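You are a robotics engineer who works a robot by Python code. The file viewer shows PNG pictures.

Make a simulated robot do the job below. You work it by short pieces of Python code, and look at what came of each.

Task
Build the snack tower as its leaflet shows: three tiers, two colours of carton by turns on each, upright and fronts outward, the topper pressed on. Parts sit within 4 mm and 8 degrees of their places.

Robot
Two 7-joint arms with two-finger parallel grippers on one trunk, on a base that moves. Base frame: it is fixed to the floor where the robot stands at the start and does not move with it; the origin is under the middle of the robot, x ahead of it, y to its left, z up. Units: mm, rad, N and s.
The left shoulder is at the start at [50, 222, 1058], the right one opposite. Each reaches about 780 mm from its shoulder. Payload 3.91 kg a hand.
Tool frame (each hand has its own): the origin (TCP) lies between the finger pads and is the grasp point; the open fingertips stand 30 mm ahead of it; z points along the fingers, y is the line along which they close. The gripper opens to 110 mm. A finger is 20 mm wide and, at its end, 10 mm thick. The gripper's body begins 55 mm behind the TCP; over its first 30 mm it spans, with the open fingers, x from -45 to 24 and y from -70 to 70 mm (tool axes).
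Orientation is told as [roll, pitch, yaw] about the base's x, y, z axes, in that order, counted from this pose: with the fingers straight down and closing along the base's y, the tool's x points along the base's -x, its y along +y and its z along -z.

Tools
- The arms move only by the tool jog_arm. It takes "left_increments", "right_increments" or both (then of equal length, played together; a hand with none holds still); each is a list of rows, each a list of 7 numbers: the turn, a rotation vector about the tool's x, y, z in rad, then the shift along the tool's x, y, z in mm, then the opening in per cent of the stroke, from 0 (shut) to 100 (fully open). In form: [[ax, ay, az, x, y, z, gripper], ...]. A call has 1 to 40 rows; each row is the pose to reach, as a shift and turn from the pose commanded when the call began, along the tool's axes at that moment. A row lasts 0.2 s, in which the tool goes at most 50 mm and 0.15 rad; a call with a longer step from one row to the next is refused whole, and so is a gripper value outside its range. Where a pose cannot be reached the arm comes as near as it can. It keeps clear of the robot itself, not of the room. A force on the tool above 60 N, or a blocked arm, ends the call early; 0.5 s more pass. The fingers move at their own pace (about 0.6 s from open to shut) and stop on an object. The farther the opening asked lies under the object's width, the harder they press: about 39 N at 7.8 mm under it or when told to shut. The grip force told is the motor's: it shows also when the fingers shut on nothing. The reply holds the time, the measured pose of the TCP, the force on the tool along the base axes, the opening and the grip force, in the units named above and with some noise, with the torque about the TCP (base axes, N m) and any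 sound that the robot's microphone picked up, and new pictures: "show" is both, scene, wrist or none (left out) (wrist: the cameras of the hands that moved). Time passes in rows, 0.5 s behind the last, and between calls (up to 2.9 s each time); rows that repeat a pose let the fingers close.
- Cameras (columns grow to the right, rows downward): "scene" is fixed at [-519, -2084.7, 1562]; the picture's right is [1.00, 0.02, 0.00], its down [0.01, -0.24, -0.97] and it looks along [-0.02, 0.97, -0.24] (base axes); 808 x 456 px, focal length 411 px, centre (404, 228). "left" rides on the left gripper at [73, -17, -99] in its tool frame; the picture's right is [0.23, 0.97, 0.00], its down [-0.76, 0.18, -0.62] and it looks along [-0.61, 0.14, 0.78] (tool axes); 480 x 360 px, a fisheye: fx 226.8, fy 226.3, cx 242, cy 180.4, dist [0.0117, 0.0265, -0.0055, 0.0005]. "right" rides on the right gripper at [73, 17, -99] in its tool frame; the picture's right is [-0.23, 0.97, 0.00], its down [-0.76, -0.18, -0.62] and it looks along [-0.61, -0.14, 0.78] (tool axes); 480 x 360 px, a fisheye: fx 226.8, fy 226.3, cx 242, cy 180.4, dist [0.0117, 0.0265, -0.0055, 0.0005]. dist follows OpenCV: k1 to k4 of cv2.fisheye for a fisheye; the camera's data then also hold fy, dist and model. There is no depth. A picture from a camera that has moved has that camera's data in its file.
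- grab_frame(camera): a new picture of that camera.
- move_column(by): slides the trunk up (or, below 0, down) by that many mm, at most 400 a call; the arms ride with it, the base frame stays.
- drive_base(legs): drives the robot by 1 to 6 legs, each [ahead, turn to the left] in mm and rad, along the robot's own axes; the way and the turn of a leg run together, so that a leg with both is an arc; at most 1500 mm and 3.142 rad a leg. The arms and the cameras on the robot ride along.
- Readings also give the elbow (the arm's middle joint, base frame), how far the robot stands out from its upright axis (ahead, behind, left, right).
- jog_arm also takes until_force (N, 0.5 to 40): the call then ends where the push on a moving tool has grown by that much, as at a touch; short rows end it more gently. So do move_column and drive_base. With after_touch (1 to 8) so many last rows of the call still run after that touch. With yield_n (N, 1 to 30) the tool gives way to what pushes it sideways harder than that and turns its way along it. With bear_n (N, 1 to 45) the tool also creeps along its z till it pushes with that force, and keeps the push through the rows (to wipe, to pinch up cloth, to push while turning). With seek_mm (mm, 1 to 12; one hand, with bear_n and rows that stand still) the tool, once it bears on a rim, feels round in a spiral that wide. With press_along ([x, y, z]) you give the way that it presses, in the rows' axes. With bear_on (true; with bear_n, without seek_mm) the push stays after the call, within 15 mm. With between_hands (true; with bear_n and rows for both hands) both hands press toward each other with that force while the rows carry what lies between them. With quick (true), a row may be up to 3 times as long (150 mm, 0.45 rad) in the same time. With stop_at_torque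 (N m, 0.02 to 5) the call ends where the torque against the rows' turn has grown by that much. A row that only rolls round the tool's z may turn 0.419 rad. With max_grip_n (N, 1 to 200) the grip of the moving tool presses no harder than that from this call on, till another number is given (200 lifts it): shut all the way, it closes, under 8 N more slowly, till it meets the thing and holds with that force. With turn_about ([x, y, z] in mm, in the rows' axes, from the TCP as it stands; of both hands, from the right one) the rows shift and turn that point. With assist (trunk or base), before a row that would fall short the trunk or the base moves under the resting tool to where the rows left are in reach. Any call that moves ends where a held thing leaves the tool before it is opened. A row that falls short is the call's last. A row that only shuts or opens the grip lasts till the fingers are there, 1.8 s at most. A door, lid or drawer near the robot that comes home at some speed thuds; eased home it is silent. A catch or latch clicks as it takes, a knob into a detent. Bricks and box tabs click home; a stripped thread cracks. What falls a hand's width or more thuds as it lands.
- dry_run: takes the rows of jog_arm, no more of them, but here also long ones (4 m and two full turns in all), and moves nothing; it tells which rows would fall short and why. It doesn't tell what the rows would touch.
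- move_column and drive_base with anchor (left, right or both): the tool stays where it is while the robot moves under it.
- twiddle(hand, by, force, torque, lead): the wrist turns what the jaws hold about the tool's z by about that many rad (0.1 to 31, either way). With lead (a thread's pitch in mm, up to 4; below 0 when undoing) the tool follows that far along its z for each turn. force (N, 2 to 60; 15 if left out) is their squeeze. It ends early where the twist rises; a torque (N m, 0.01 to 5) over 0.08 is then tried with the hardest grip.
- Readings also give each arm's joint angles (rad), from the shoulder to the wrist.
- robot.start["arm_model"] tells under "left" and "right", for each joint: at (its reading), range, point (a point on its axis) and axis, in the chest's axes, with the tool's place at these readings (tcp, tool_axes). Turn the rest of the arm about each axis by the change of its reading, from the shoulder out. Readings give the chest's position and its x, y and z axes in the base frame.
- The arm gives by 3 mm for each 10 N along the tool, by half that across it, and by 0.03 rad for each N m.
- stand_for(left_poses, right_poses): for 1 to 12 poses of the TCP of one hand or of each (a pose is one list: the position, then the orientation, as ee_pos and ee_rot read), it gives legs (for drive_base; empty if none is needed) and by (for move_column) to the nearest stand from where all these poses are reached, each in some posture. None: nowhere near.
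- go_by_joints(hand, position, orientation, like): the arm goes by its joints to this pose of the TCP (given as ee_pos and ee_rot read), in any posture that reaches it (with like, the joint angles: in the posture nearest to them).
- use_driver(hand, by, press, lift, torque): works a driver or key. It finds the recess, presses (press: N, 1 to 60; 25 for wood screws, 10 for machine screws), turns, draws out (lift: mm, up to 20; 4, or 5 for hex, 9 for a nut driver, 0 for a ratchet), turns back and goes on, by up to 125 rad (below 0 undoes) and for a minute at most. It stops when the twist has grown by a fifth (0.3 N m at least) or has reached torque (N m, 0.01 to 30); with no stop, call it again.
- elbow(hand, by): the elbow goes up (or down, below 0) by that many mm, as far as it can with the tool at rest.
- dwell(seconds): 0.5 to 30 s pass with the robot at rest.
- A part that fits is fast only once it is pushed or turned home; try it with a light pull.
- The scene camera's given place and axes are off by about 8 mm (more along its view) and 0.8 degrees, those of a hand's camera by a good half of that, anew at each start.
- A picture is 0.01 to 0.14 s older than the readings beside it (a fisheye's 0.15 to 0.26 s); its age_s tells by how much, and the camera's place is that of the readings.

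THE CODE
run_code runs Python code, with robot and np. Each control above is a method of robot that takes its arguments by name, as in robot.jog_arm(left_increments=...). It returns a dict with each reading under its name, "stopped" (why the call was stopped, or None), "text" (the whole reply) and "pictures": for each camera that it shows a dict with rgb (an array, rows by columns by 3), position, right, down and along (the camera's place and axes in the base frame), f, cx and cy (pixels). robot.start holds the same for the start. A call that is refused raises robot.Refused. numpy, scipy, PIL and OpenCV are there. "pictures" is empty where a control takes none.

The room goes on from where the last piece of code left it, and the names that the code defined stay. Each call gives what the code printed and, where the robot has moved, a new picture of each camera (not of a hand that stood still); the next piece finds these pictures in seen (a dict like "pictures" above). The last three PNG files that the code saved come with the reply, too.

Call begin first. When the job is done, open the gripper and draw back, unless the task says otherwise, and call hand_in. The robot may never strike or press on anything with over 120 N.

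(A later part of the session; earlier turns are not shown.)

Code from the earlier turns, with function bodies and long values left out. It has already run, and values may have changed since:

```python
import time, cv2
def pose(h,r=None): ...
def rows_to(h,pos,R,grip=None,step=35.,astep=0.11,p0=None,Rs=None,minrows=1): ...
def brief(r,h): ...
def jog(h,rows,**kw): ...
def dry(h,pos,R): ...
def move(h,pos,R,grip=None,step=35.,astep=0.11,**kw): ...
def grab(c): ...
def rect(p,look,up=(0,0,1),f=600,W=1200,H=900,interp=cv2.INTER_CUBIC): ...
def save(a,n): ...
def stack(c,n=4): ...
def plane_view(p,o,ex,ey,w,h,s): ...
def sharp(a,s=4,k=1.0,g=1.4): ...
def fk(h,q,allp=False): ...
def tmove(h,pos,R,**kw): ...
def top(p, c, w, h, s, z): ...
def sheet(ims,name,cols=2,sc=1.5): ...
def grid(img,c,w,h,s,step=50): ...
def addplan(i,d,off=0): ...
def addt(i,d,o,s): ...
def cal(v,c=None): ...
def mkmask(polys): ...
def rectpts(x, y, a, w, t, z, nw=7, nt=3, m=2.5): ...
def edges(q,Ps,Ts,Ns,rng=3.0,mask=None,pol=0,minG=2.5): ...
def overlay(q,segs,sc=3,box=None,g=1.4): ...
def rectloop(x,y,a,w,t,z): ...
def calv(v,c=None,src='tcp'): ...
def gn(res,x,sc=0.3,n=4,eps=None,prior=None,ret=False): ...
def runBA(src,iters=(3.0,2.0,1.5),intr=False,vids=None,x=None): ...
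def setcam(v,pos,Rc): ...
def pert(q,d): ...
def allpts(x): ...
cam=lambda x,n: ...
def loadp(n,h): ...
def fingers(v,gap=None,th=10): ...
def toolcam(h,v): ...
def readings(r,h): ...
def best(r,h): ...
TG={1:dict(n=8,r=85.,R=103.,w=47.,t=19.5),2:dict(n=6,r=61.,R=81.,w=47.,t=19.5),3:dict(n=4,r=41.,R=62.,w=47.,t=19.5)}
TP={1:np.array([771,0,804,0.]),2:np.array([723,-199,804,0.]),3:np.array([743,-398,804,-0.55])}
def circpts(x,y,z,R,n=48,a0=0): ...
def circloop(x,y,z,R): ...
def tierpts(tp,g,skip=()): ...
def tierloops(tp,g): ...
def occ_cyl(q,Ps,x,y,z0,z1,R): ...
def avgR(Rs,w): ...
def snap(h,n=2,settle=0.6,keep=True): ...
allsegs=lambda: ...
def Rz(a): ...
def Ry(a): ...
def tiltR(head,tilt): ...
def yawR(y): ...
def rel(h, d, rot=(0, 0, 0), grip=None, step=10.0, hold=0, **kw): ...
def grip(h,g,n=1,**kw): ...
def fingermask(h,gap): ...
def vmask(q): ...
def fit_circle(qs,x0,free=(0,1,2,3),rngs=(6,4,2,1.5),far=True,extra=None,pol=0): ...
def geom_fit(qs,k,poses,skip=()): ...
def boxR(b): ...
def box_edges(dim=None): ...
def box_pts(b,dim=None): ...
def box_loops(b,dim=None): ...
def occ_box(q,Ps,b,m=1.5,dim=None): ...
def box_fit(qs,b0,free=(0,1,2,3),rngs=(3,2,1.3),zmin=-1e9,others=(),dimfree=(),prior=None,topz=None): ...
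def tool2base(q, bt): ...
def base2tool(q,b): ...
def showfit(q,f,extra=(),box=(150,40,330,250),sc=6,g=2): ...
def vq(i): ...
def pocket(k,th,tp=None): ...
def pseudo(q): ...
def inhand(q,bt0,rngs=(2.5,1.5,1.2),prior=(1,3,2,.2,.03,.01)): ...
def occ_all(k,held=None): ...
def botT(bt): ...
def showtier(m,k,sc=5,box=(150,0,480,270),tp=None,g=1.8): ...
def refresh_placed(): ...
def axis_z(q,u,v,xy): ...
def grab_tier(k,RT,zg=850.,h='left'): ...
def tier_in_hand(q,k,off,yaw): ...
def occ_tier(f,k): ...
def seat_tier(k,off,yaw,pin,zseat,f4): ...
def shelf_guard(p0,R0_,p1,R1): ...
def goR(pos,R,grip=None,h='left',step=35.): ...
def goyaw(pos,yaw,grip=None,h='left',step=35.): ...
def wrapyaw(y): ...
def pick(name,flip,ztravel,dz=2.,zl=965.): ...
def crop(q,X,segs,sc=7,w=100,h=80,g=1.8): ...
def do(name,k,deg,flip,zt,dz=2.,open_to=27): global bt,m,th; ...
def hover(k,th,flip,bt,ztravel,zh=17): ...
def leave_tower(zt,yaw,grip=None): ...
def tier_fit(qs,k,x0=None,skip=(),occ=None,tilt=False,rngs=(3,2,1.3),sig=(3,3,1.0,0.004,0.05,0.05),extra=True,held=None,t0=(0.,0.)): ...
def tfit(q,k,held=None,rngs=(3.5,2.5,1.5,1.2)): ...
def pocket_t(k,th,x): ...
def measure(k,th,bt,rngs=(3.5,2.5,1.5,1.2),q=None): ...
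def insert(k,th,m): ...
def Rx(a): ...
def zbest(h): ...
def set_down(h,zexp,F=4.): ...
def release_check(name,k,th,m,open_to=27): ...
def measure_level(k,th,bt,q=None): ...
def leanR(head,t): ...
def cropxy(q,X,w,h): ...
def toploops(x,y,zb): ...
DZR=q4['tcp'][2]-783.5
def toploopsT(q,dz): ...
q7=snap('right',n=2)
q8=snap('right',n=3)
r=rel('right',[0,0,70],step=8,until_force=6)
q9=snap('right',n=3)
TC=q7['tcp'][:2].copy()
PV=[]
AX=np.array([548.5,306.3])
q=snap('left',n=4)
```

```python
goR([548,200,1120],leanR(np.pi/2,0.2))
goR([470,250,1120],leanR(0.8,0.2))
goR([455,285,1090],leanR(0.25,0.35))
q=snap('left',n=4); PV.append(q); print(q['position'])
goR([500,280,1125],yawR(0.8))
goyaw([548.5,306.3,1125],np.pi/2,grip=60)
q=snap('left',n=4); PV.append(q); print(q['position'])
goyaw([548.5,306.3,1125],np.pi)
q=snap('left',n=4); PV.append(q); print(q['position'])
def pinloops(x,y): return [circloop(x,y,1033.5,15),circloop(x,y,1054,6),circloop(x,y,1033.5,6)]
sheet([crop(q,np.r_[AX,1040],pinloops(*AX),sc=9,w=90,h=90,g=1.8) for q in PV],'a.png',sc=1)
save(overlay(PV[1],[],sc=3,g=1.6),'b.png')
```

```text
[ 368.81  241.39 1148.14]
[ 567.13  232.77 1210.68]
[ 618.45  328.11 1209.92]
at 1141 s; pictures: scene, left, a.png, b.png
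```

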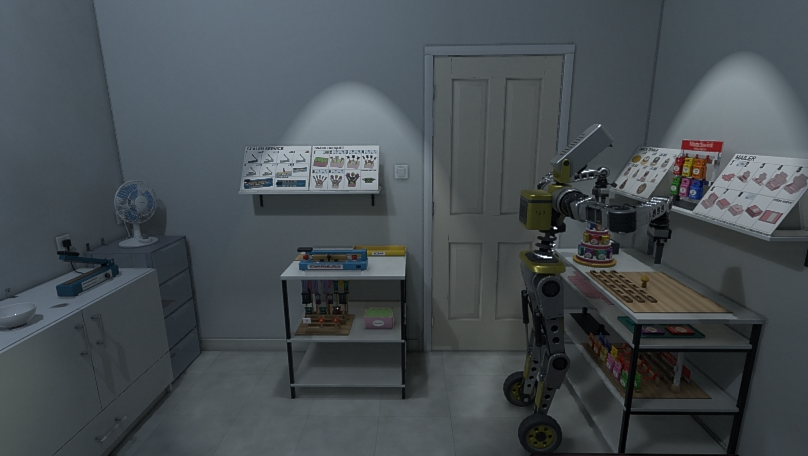

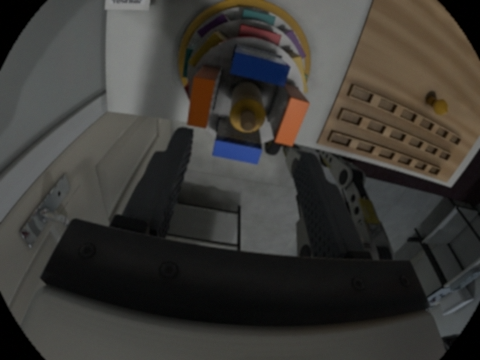

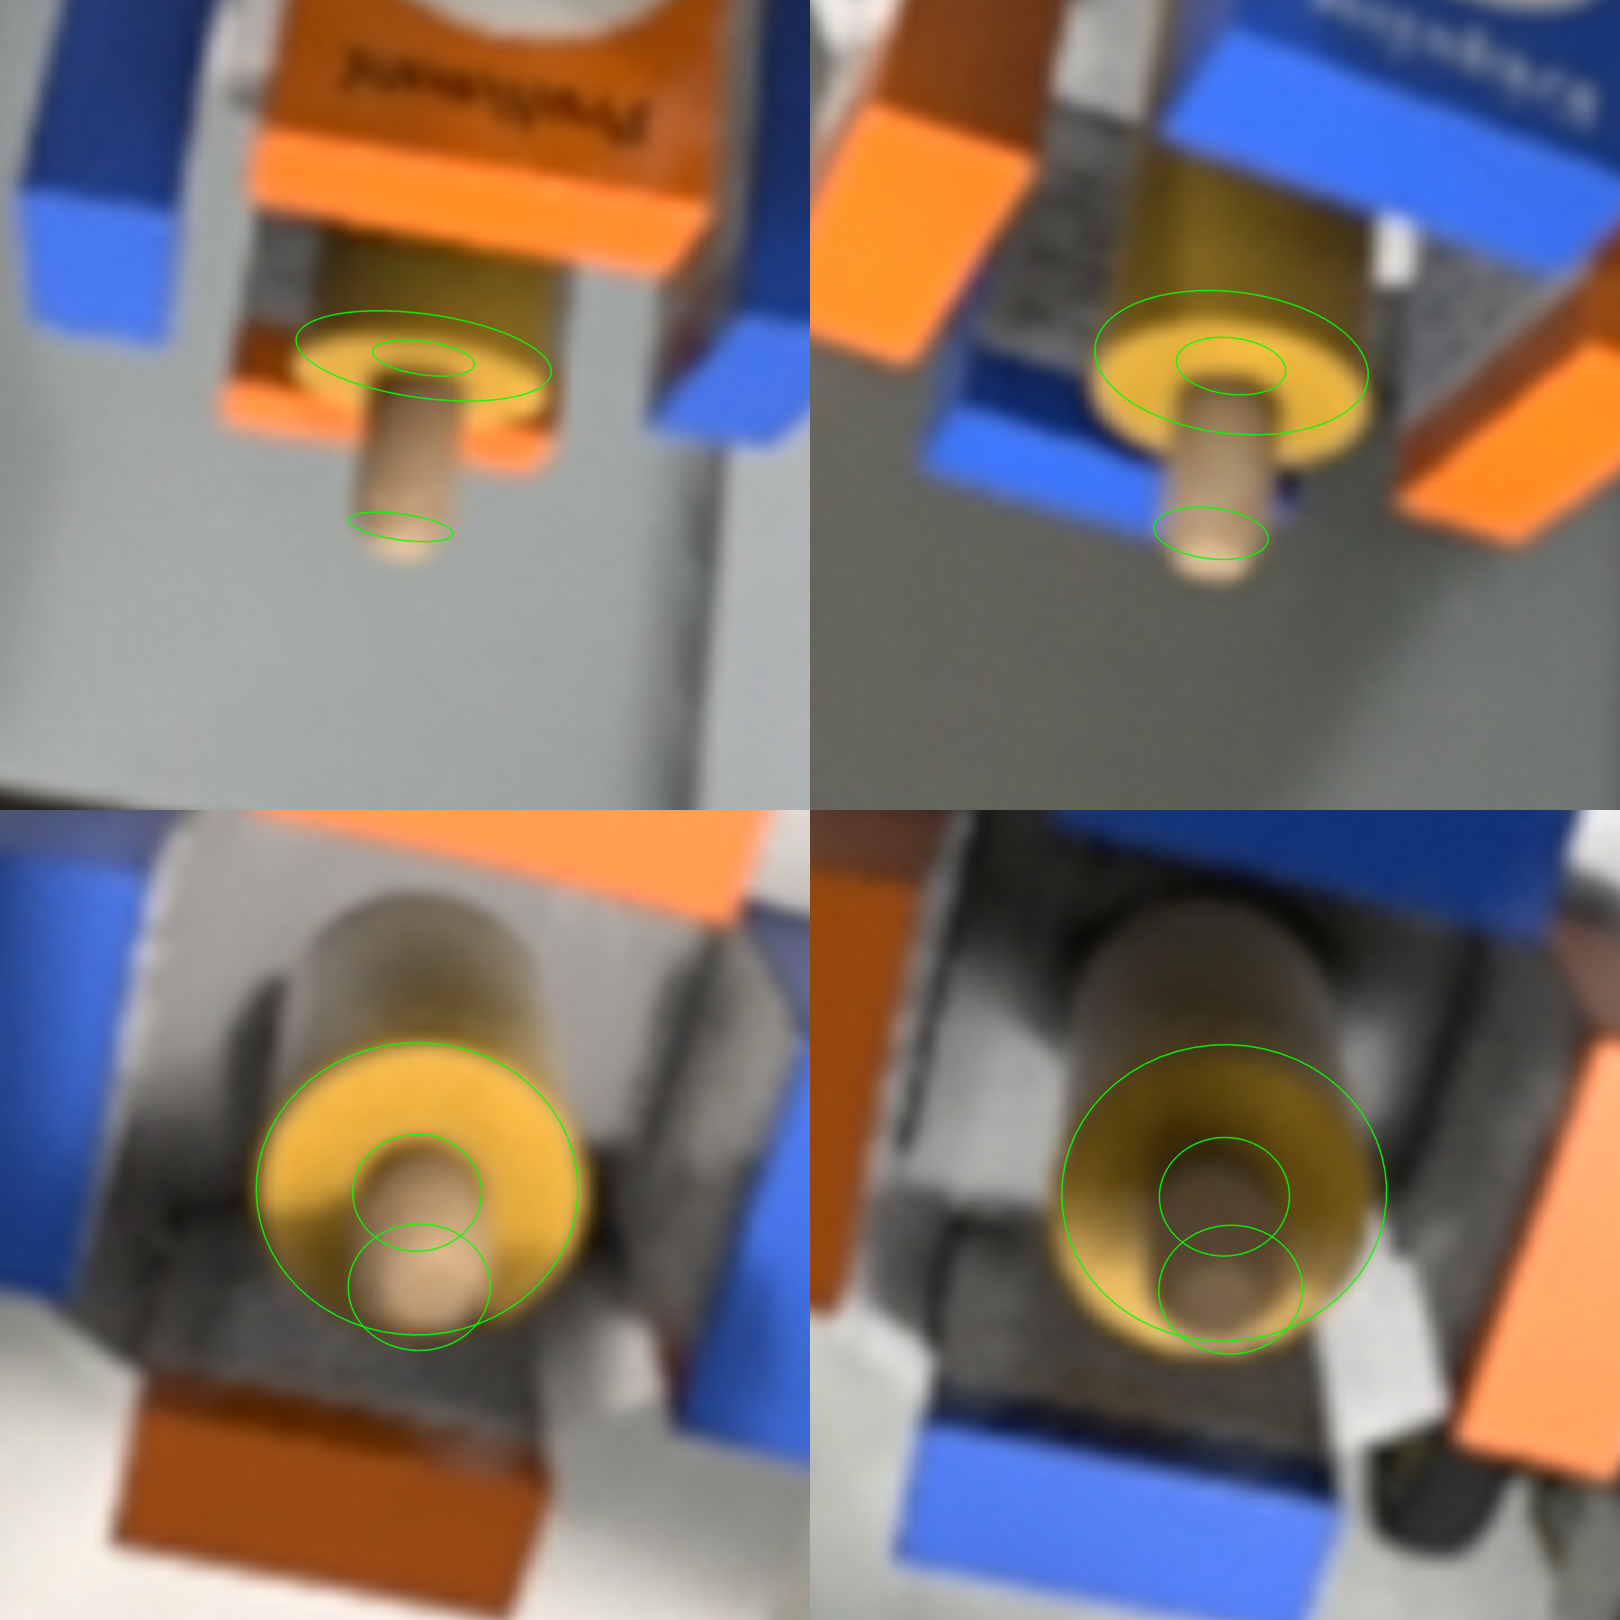

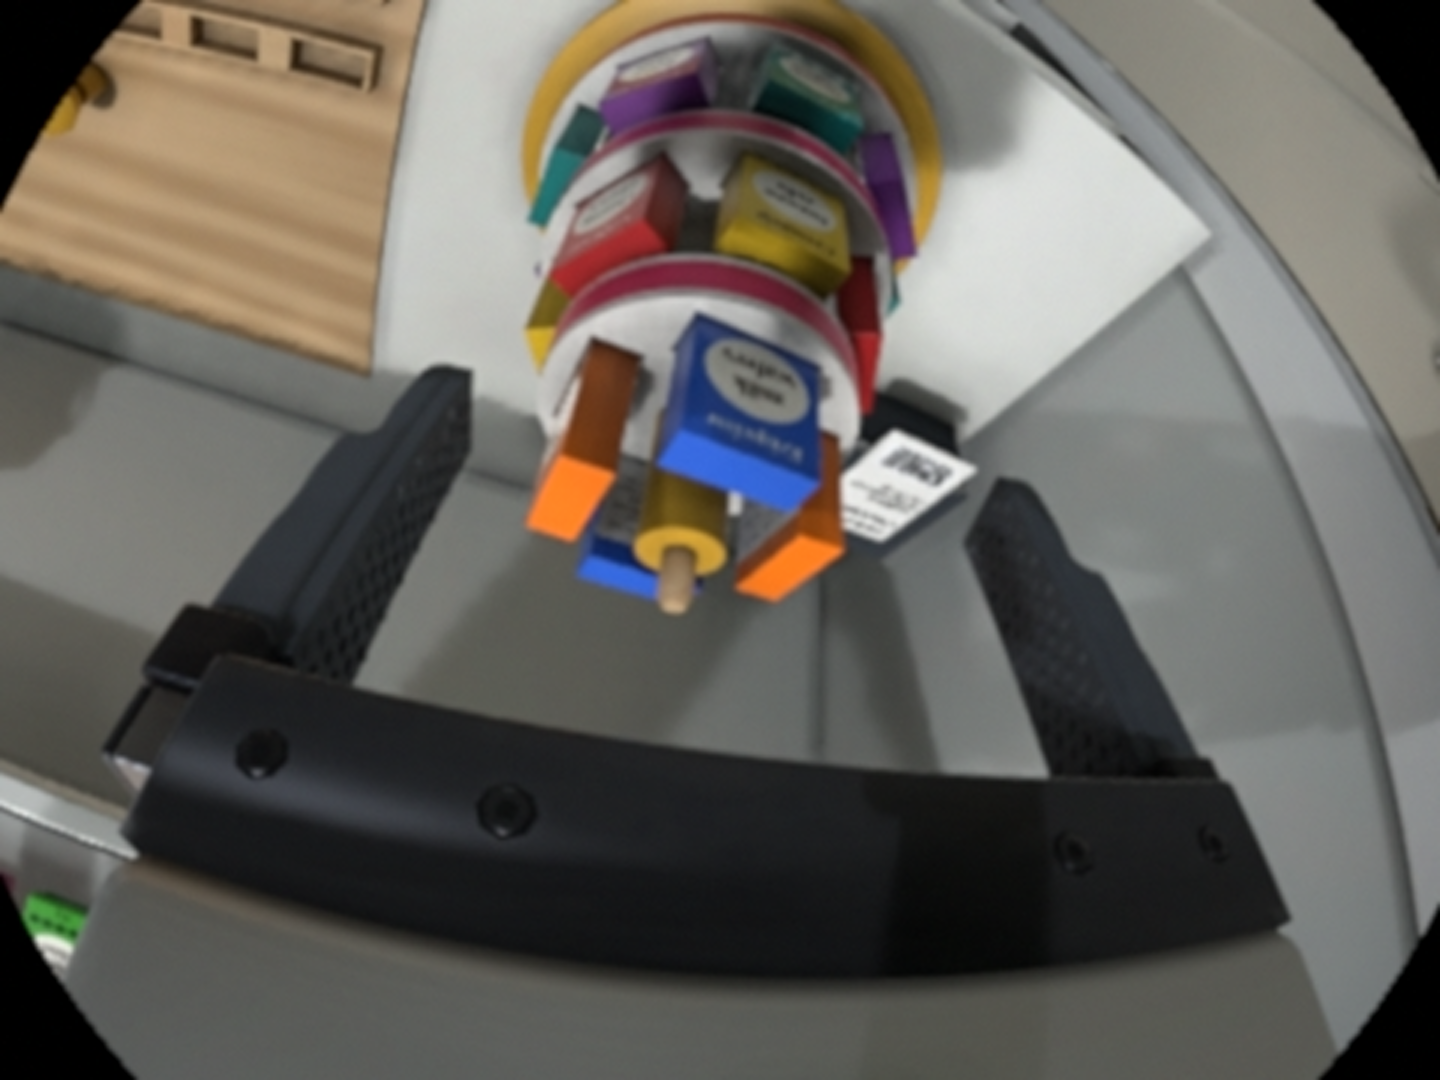

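```python
def postfit(qs,x0,free=(0,1,2,3),rngs=(4,2.5,1.5,1.2),extra=None):
    return fit_circle(qs,x0,free=free,rngs=rngs,far=False,extra=extra)
def notpin(q,P):
    # drop rim points hidden behind the pin
    d=q['position'][:2]-AX; d/=np.linalg.norm(d); r_=P[:,:2]-AX
    return ~((r_@d<0)&(np.abs(r_@[-d[1],d[0]])<8.5))
f=postfit(PV,[548.5,306.5,1036,15],extra=notpin); print(f)
POST=f[0]
for q in PV: print(postfit([q],POST,free=(0,1),extra=notpin) if q['position'][2]>1200 else postfit([q],POST,free=(2,),extra=notpin))
ims=[]
for q in PV[:2]:
    d=POST[:2]-q['position'][:2]; d/=np.linalg.norm(d); ex=np.array([d[1],-d[0],0])
    im=plane_view(q,[POST[0],POST[1],1040],ex,[0,0,-1],60,60,12); im=np.clip(sharp(im,s=8,k=.8,g=1.7),0,255).astype(np.uint8).copy()
    for z in range(1010,1070,5):
        y=int((1070-z)*12); cv2.line(im,(0,y),(25,y),(0,255,0),1); cv2.putText(im,str(z),(28,y+4),0,.5,(0,255,0),1)
    for x in range(-30,31,5): cv2.line(im,(int((30+x)*12),0),(int((30+x)*12),15),(0,255,0),1)
    ims.append(im)
sheet(ims,'a.png',cols=2,sc=1)
goyaw([530,140,1125],2.4,grip=55)
goyaw([600,-90,1000],np.pi/2)
goyaw([*TC,890],np.pi/2)
q1=snap('left',n=3); print(q1['tcp'])
save(crop(q1,np.r_[TC,820],toploops(*TC,783.5),sc=6,w=140,h=140,g=1.8),'b.png')
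```

```text
(array([ 548.53,  307.42, 1036.17,   14.74]), 315, np.float64(0.3532829783202498))
(array([ 548.53,  307.42, 1035.88,   14.74]), 97, np.float64(0.13942550155174765))
(array([ 548.53,  307.42, 1036.95,   14.74]), 89, np.float64(0.34603225341530564))
(array([ 548.2 ,  305.3 , 1036.17,   14.74]), 97, np.float64(0.1936240411615982))
(array([ 548.34,  307.6 , 1036.17,   14.74]), 89, np.float64(0.1562299898772787))
[ 617.06 -119.3   892.64]
at 1147 s; pictures: scene, left, a.png, b.png
```

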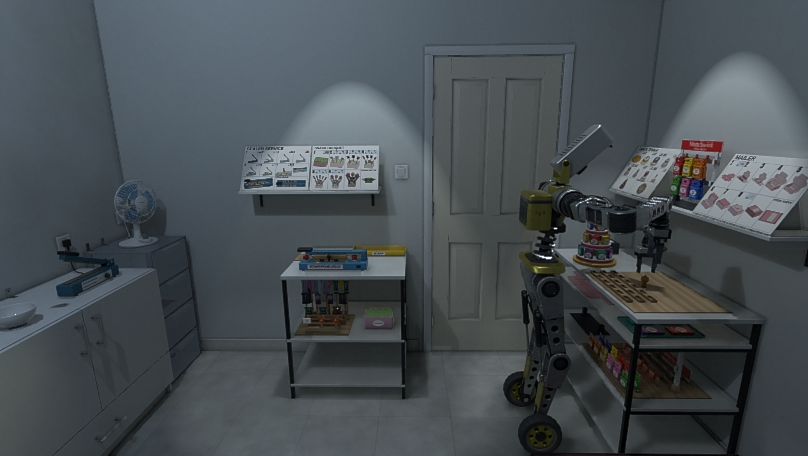

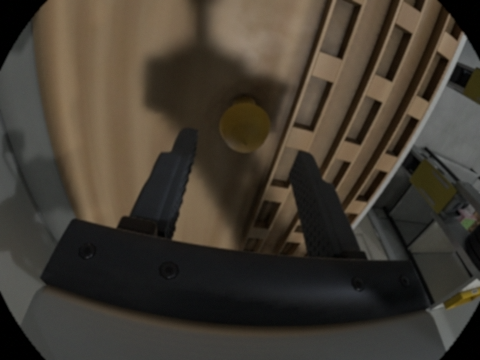

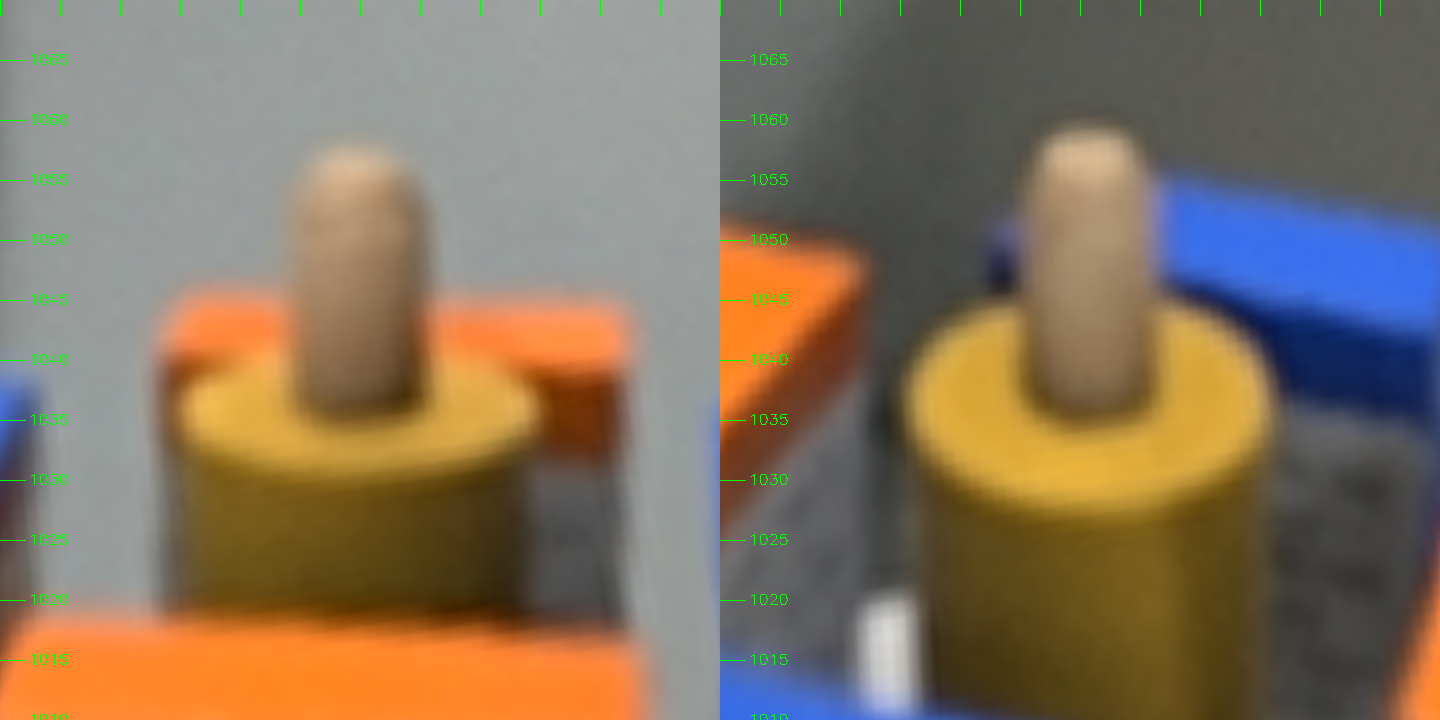

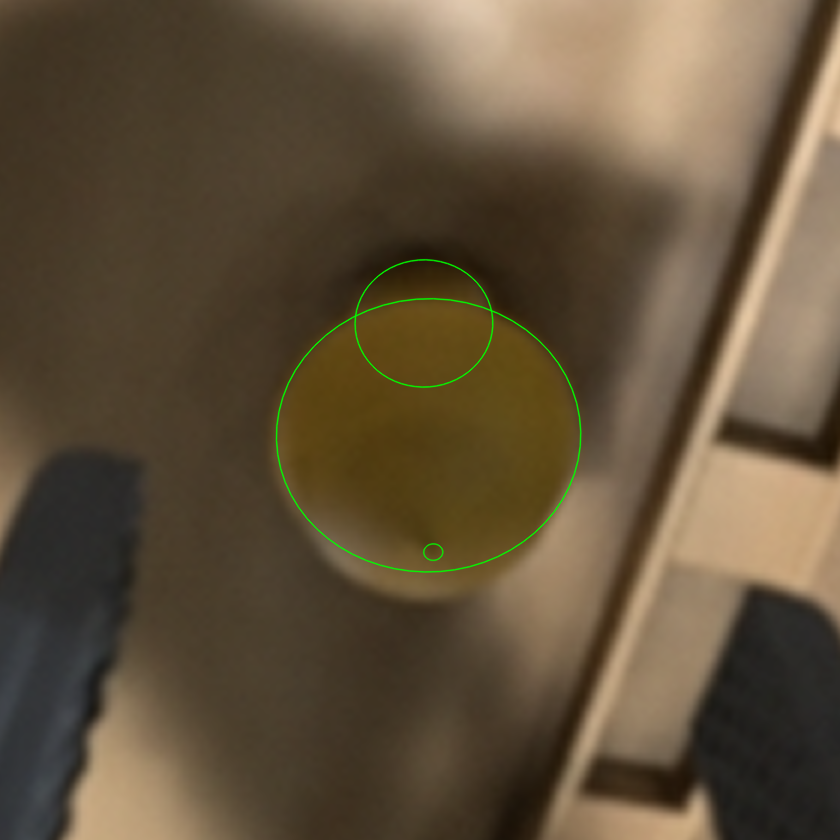

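```python
goyaw([*TC,890],np.pi,grip=52)
q2=snap('left',n=3)
def bulbfit(q,c,z=825.5): return fit_circle([q],[c[0],c[1],z,18.7],free=(0,1),rngs=(3,2,1.5),far=False,extra=lambda q,P:np.sum((q['position'][:2]-c)*(P[:,:2]-c),1)>-300)
f=bulbfit(q2,TC); print(f,q2['tcp'])
c=(f[0][:2]+TC)/2
rel('left',np.r_[c-q2['tcp'][:2],0],step=2)
r=rel('left',[0,0,826.5-q2['tcp'][2]],step=5,until_force=8); print(r['stopped'])
q3=snap('left',n=3); f=bulbfit(q3,TC); print(f,q3['tcp'],q3['R'][:,2],q3['F'])
save(crop(q3,np.r_[TC,820],toploops(*f[0][:2],783.5),sc=5,w=220,h=180,g=1.8),'a.png')
```

```text
(array([ 618.18, -120.16,  825.5 ,   18.7 ]), 69, np.float64(0.1851225523452953)) [ 617.04 -121.48  888.26]
None
(array([ 617.63, -120.44,  825.5 ,   18.7 ]), 44, np.float64(0.28282478543729606)) [ 617.06 -120.98  826.35] [ 0. -0. -1.] [-0.15, -0.52, -0.23]
at 1155 s; pictures: scene, left, a.png
```

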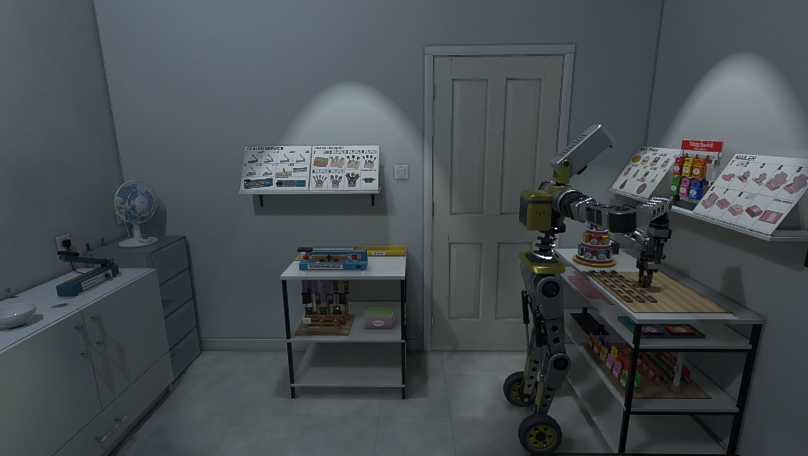

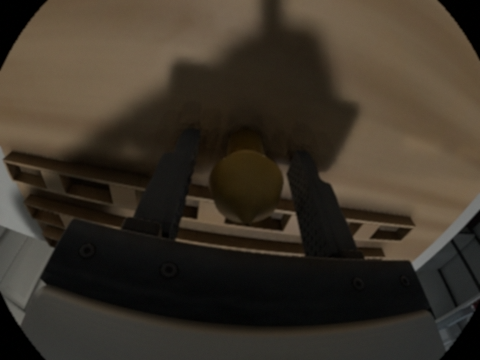

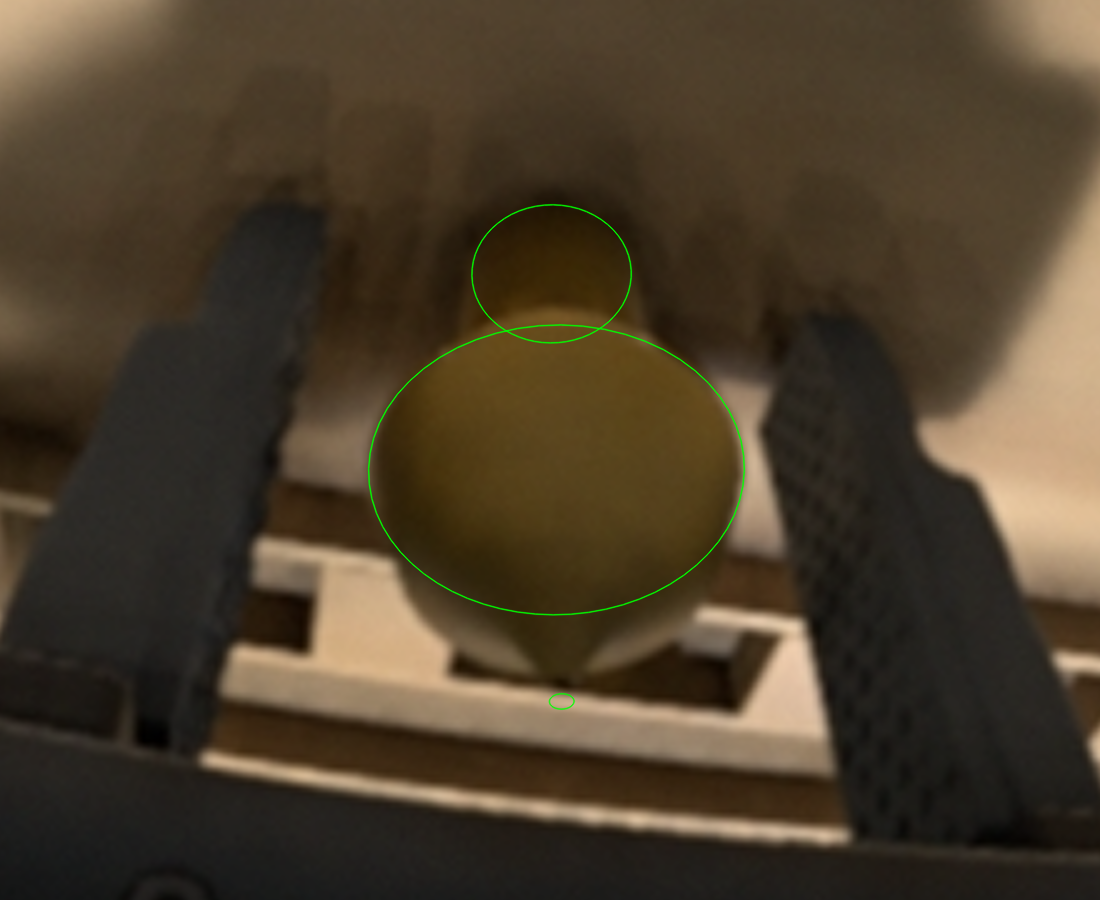

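```python
rel('left',[0.6,0.5,0],step=1)
r=jog('left',[[0,0,0,0,0,0,g] for g in (47,43,40,37,34,31)],max_grip_n=20)
r=grip('left',0,n=2,max_grip_n=20)
r=grip('left',0,n=2,max_grip_n=200); print(r['left_finger_gap'],r['left_contact_force'])
q4=snap('left',n=3); print(q4['tcp'],q4['F'],q4['R'][:,2])
DZL=q4['tcp'][2]-783.5
r=rel('left',[0,0,25],step=5,hold=1)
q5=snap('left',n=3); print(q5['tcp'],q5['F'],q5['gap'],DZL)
goyaw([580,-100,1000],2.6,step=25)
goyaw([540,130,1135],np.pi/2,step=25)
goyaw([548.4,306.5,1135],np.pi/2,step=20)
goyaw([548.4,306.5,1057+DZL+25],np.pi/2,step=10)
q6=snap('left',n=4); print(q6['tcp'],q6['R'][:,2],q6['gap'])
def pinloops(x,y): return [circloop(x,y,1036.2,14.75),circloop(x,y,1057,3.7),circloop(x,y,1036.2,5.6)]
sheet([crop(q,q['tcp'],toploopsT(q,DZL),sc=5,w=170,h=170,g=2.0) for q in (q4,q5)],'a.png',sc=1)
save(overlay(q6,toploopsT(q6,DZL)+pinloops(*POST[:2]),sc=7,box=(170,70,330,240),g=1.8),'b.png')
```

```text
35.9 [-0.6, 0.3, -0.5]
[ 618.58 -120.88  826.02] [0.09, 0.22, 0.0] [ 0. -0. -1.]
[ 616.48 -120.19  850.14] [-0.23, 0.03, -0.36] 35.9 42.51738779501295
[ 548.55  305.64 1125.92] [ 0.  0. -1.] 35.9
at 1169 s; pictures: scene, left, a.png, b.png
```

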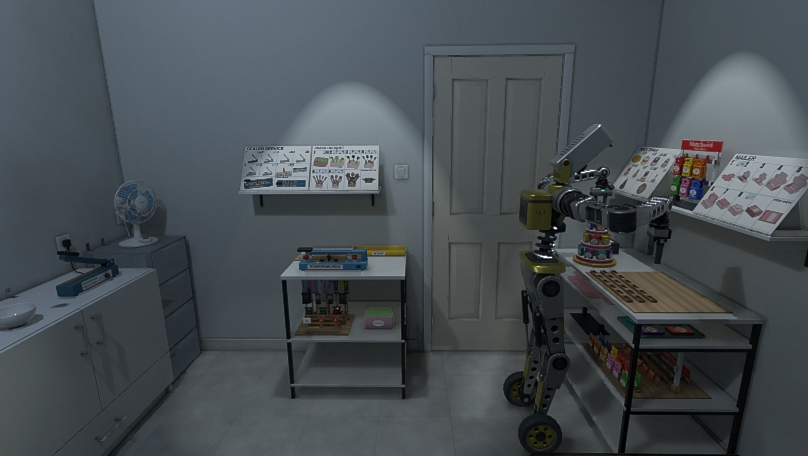

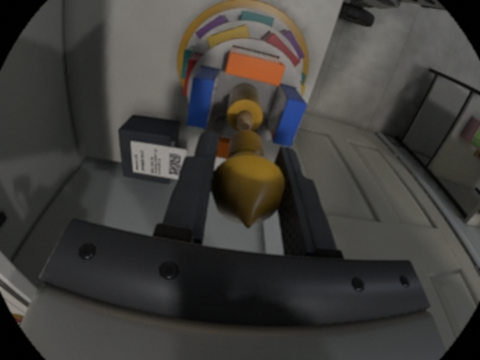

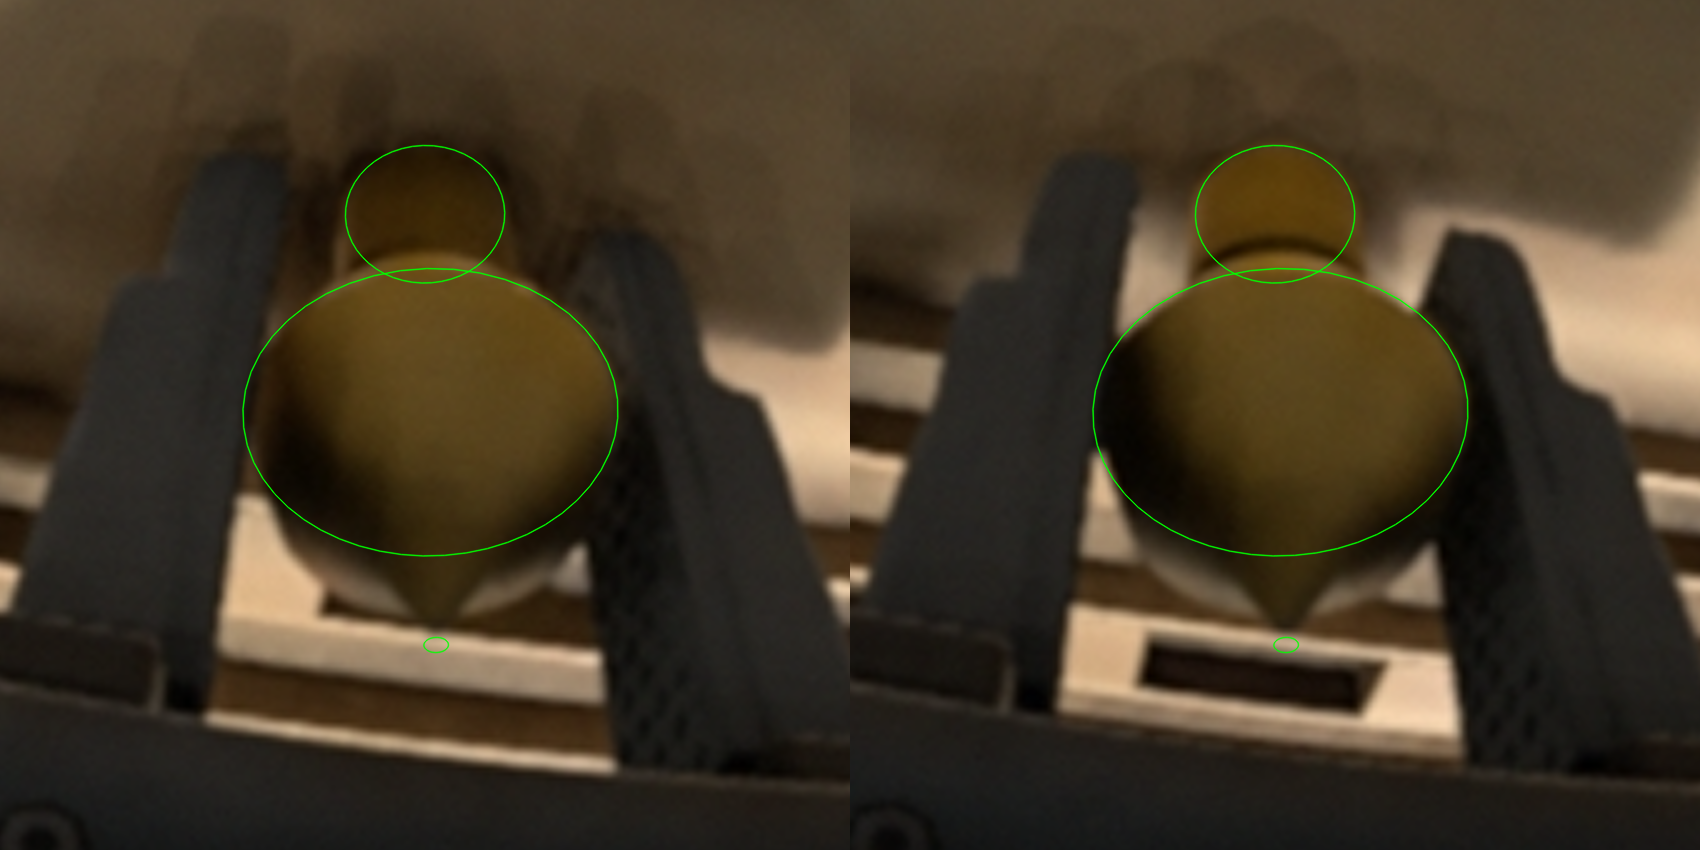

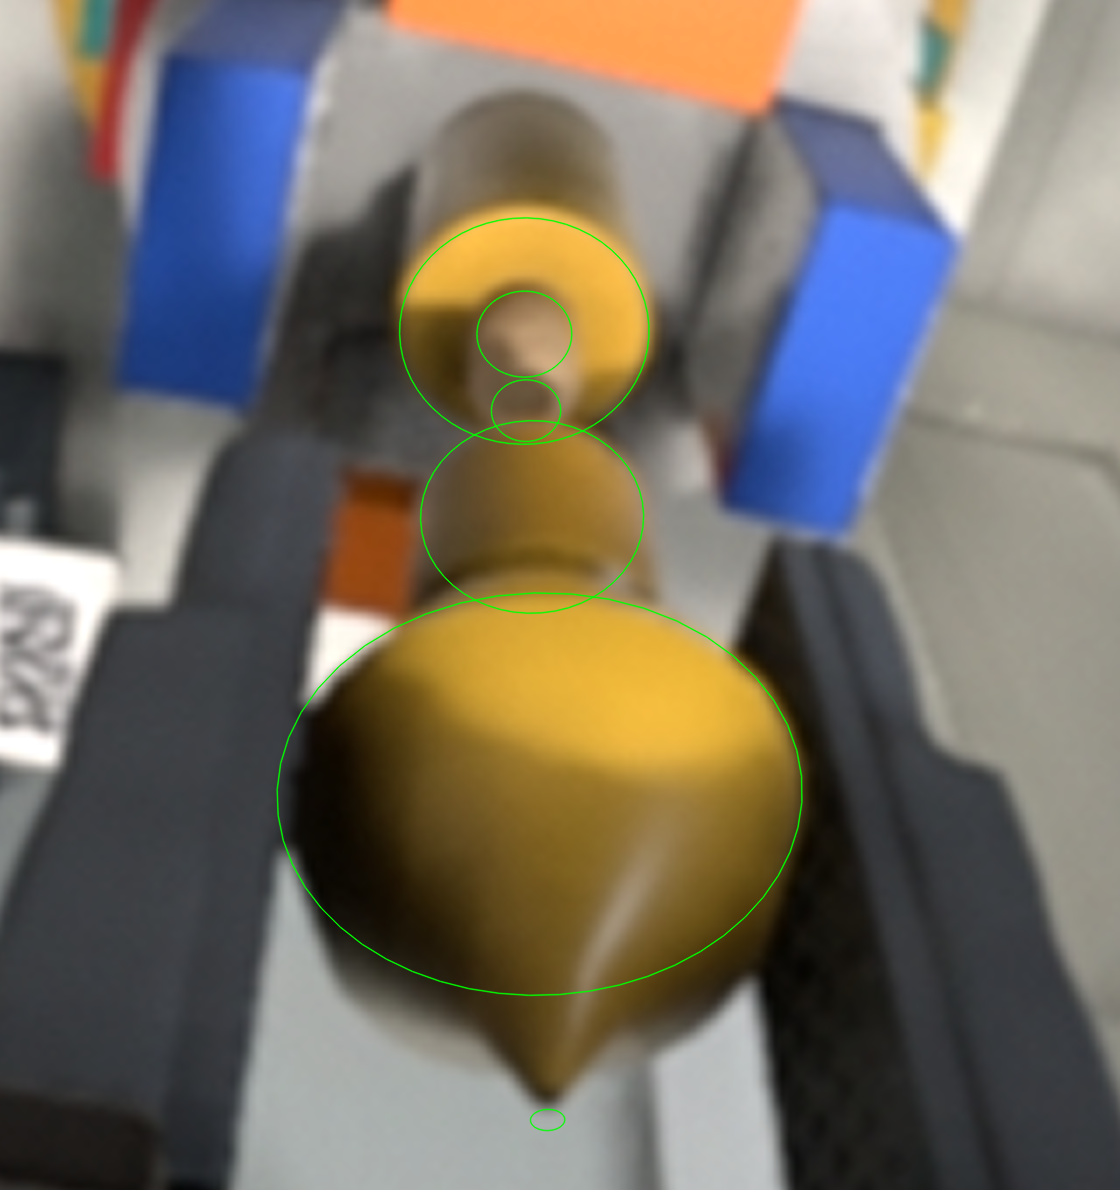

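```python
def nearhalf(c,lim=-0.1,R=1):
    def ex(q,P):
        d=q['position'][:2]-c[:2]; d/=np.linalg.norm(d); return ((P[:,:2]-c[:2])@d)/R>lim
    return ex
def topmeas(q):
    s0=q['tcp']+q['R']@[0,0,DZL]
    fs=fit_circle([q],[*s0,10.3],free=(0,1),rngs=(2.5,1.5,1.2),far=False,extra=nearhalf(s0,0.1,10.3))
    fp=fit_circle([q],[548.4,306.3,1036.2,14.9],free=(0,1),rngs=(3,2,1.2),far=False,extra=nearhalf(POST,-0.3,14.9))
    print(' socket',fs[0][:3],fs[1:],'tool',q['R'].T@(fs[0][:3]-q['tcp']),'| post',fp[0][:3],fp[1:],'err',fp[0][:2]-fs[0][:2])
    return fs[0],fp[0]
s,p=topmeas(q6)
im1=overlay(q6,[circloop(*s),circloop(*p)],sc=10,box=(210,85,285,175),g=2.0)
r=rel('left',[0,0,1057+6-s[2]],step=3,until_force=3,hold=1); print(r['stopped'])
q7=snap('left',n=4); s,p=topmeas(q7)
im2=overlay(q7,[circloop(*s),circloop(*p)],sc=10,box=(210,85,285,175),g=2.0)
sheet([im1,im2,overlay(q6,[],sc=10,box=(210,85,285,175),g=2.0),overlay(q7,[],sc=10,box=(210,85,285,175),g=2.0)],'a.png',sc=1)
```

```text
socket [ 549.02  305.47 1083.4 ] (44, np.float64(0.2081777072430247)) tool [ 0.31 -0.44 42.52] | post [ 548.86  306.37 1036.2 ] (75, np.float64(0.09052168708698906)) err [-0.16  0.9 ]
None
 socket [ 547.84  306.83 1063.84] (41, np.float64(0.15389512640431202)) tool [ 0.58  0.09 42.52] | post [ 547.91  306.96 1036.2 ] (72, np.float64(0.07229842075239949)) err [0.08 0.13]
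at 1171 s; pictures: scene, left, a.png
```

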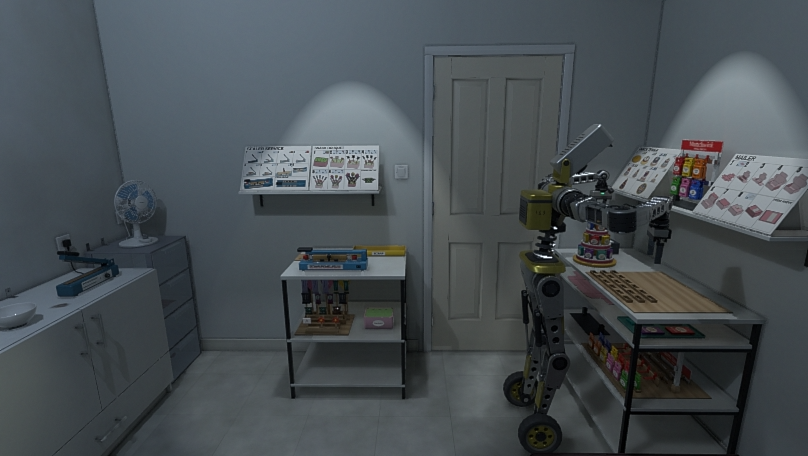

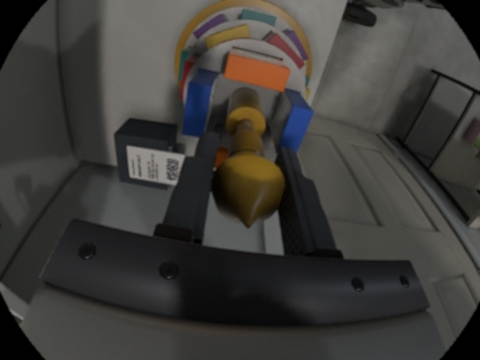

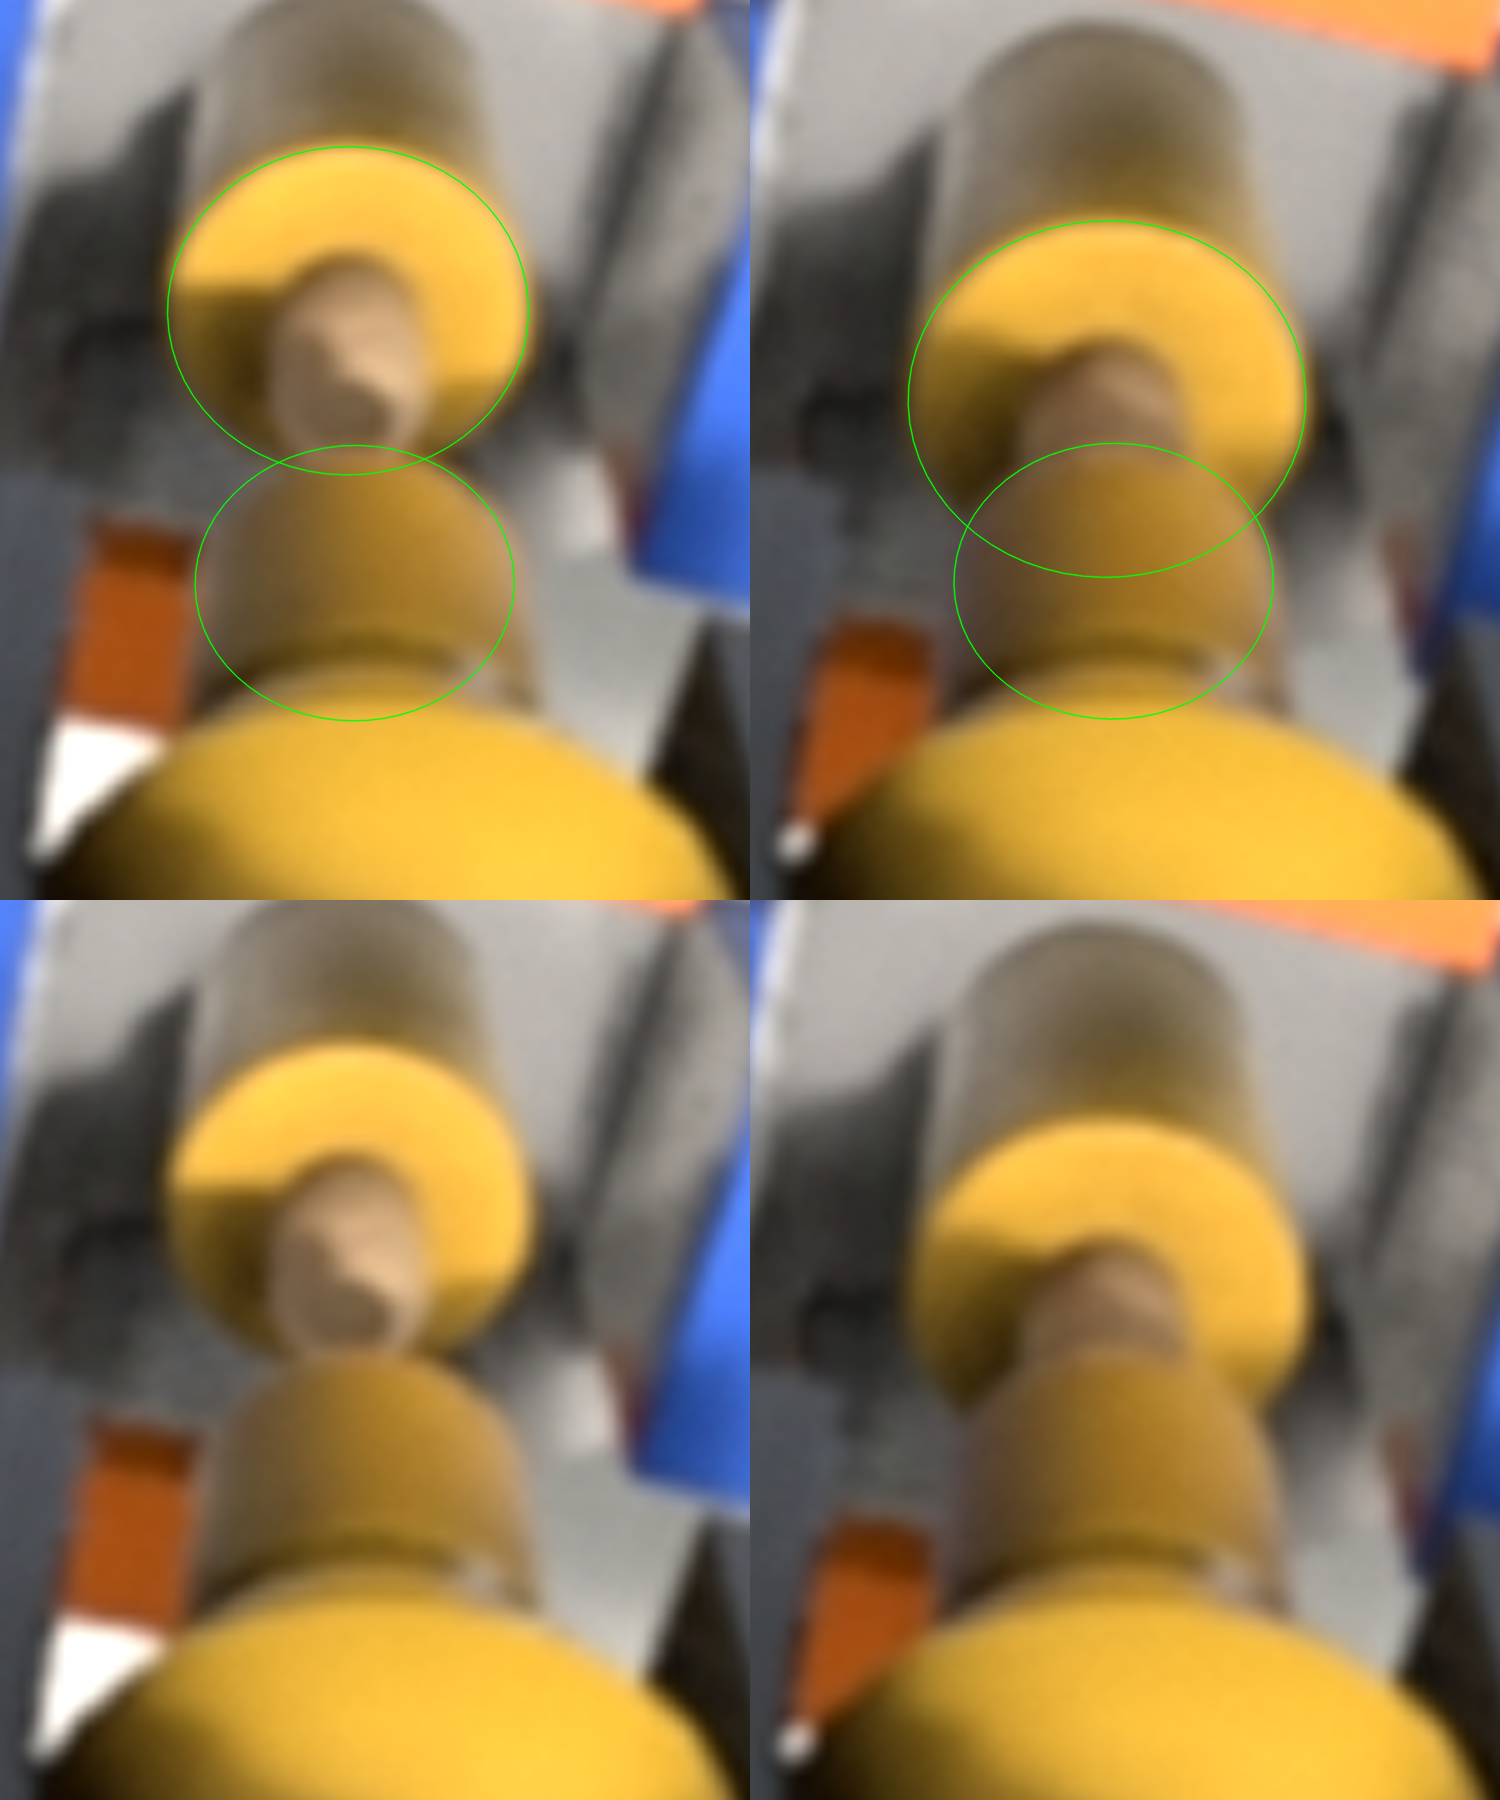

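```python
r=rel('left',[0,0,-29],step=0.9,until_force=4); print(r['text'][:900]); print('bottom z',zbest('left')-DZL)
q8=snap('left',n=4); print(q8['tcp'][2]-DZL,q8['F'])
sheet([overlay(q8,[],sc=8,box=(190,70,305,200),g=2.0)],'a.png',cols=1,sc=1)
```

```text
clock: 1178.4
left_ee_pos: [547.6, 306.2, 1078.7]
left_ee_rot: [0.001, -0.004, 1.567]
left_contact_force: [0.2, -0.2, -1.2]
left_moment: [0.01, 0.01, -0.03]
left_finger_gap: 35.9
left_grasp_force: 37.1
left_joint angles: [1.529, 1.292, -1.433, 1.494, -1.593, 1.669, -1.372]
left_elbow: [263.3, 343.2, 1242.0]
right_ee_pos: [421.4, -500.6, 1083.6]
right_ee_rot: [0.004, 0.002, -0.295]
right_contact_force: [0.1, 0.4, -0.4]
right_moment: [0.0, 0.0, 0.0]
right_finger_gap: 110.0
right_grasp_force: 0.0
right_joint angles: [1.946, 1.522, -1.833, 2.251, -1.484, 1.646, -2.119]
right_elbow: [192.7, -677.0, 1249.6]
left joints allow a turn about the tool's z of: [1.571, -4.363]
trunk travel left (down, up): [-485.0, -3.0]
robot x, y, heading: [111.8, -161.0, -0.004]
stands out: [492.0, 293.0, 558.0, 581.0]
chest position: [111.2, -159.0, 1243.5]
chest axes: [[1.0, -0.0022, 0.0], [0.0022, 1.0, -0.0001]
bottom z 1036.5179757949809
1037.9844712703443 [-0.12, -0.69, -1.33]
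at 1179 s; pictures: scene, left, a.png
```

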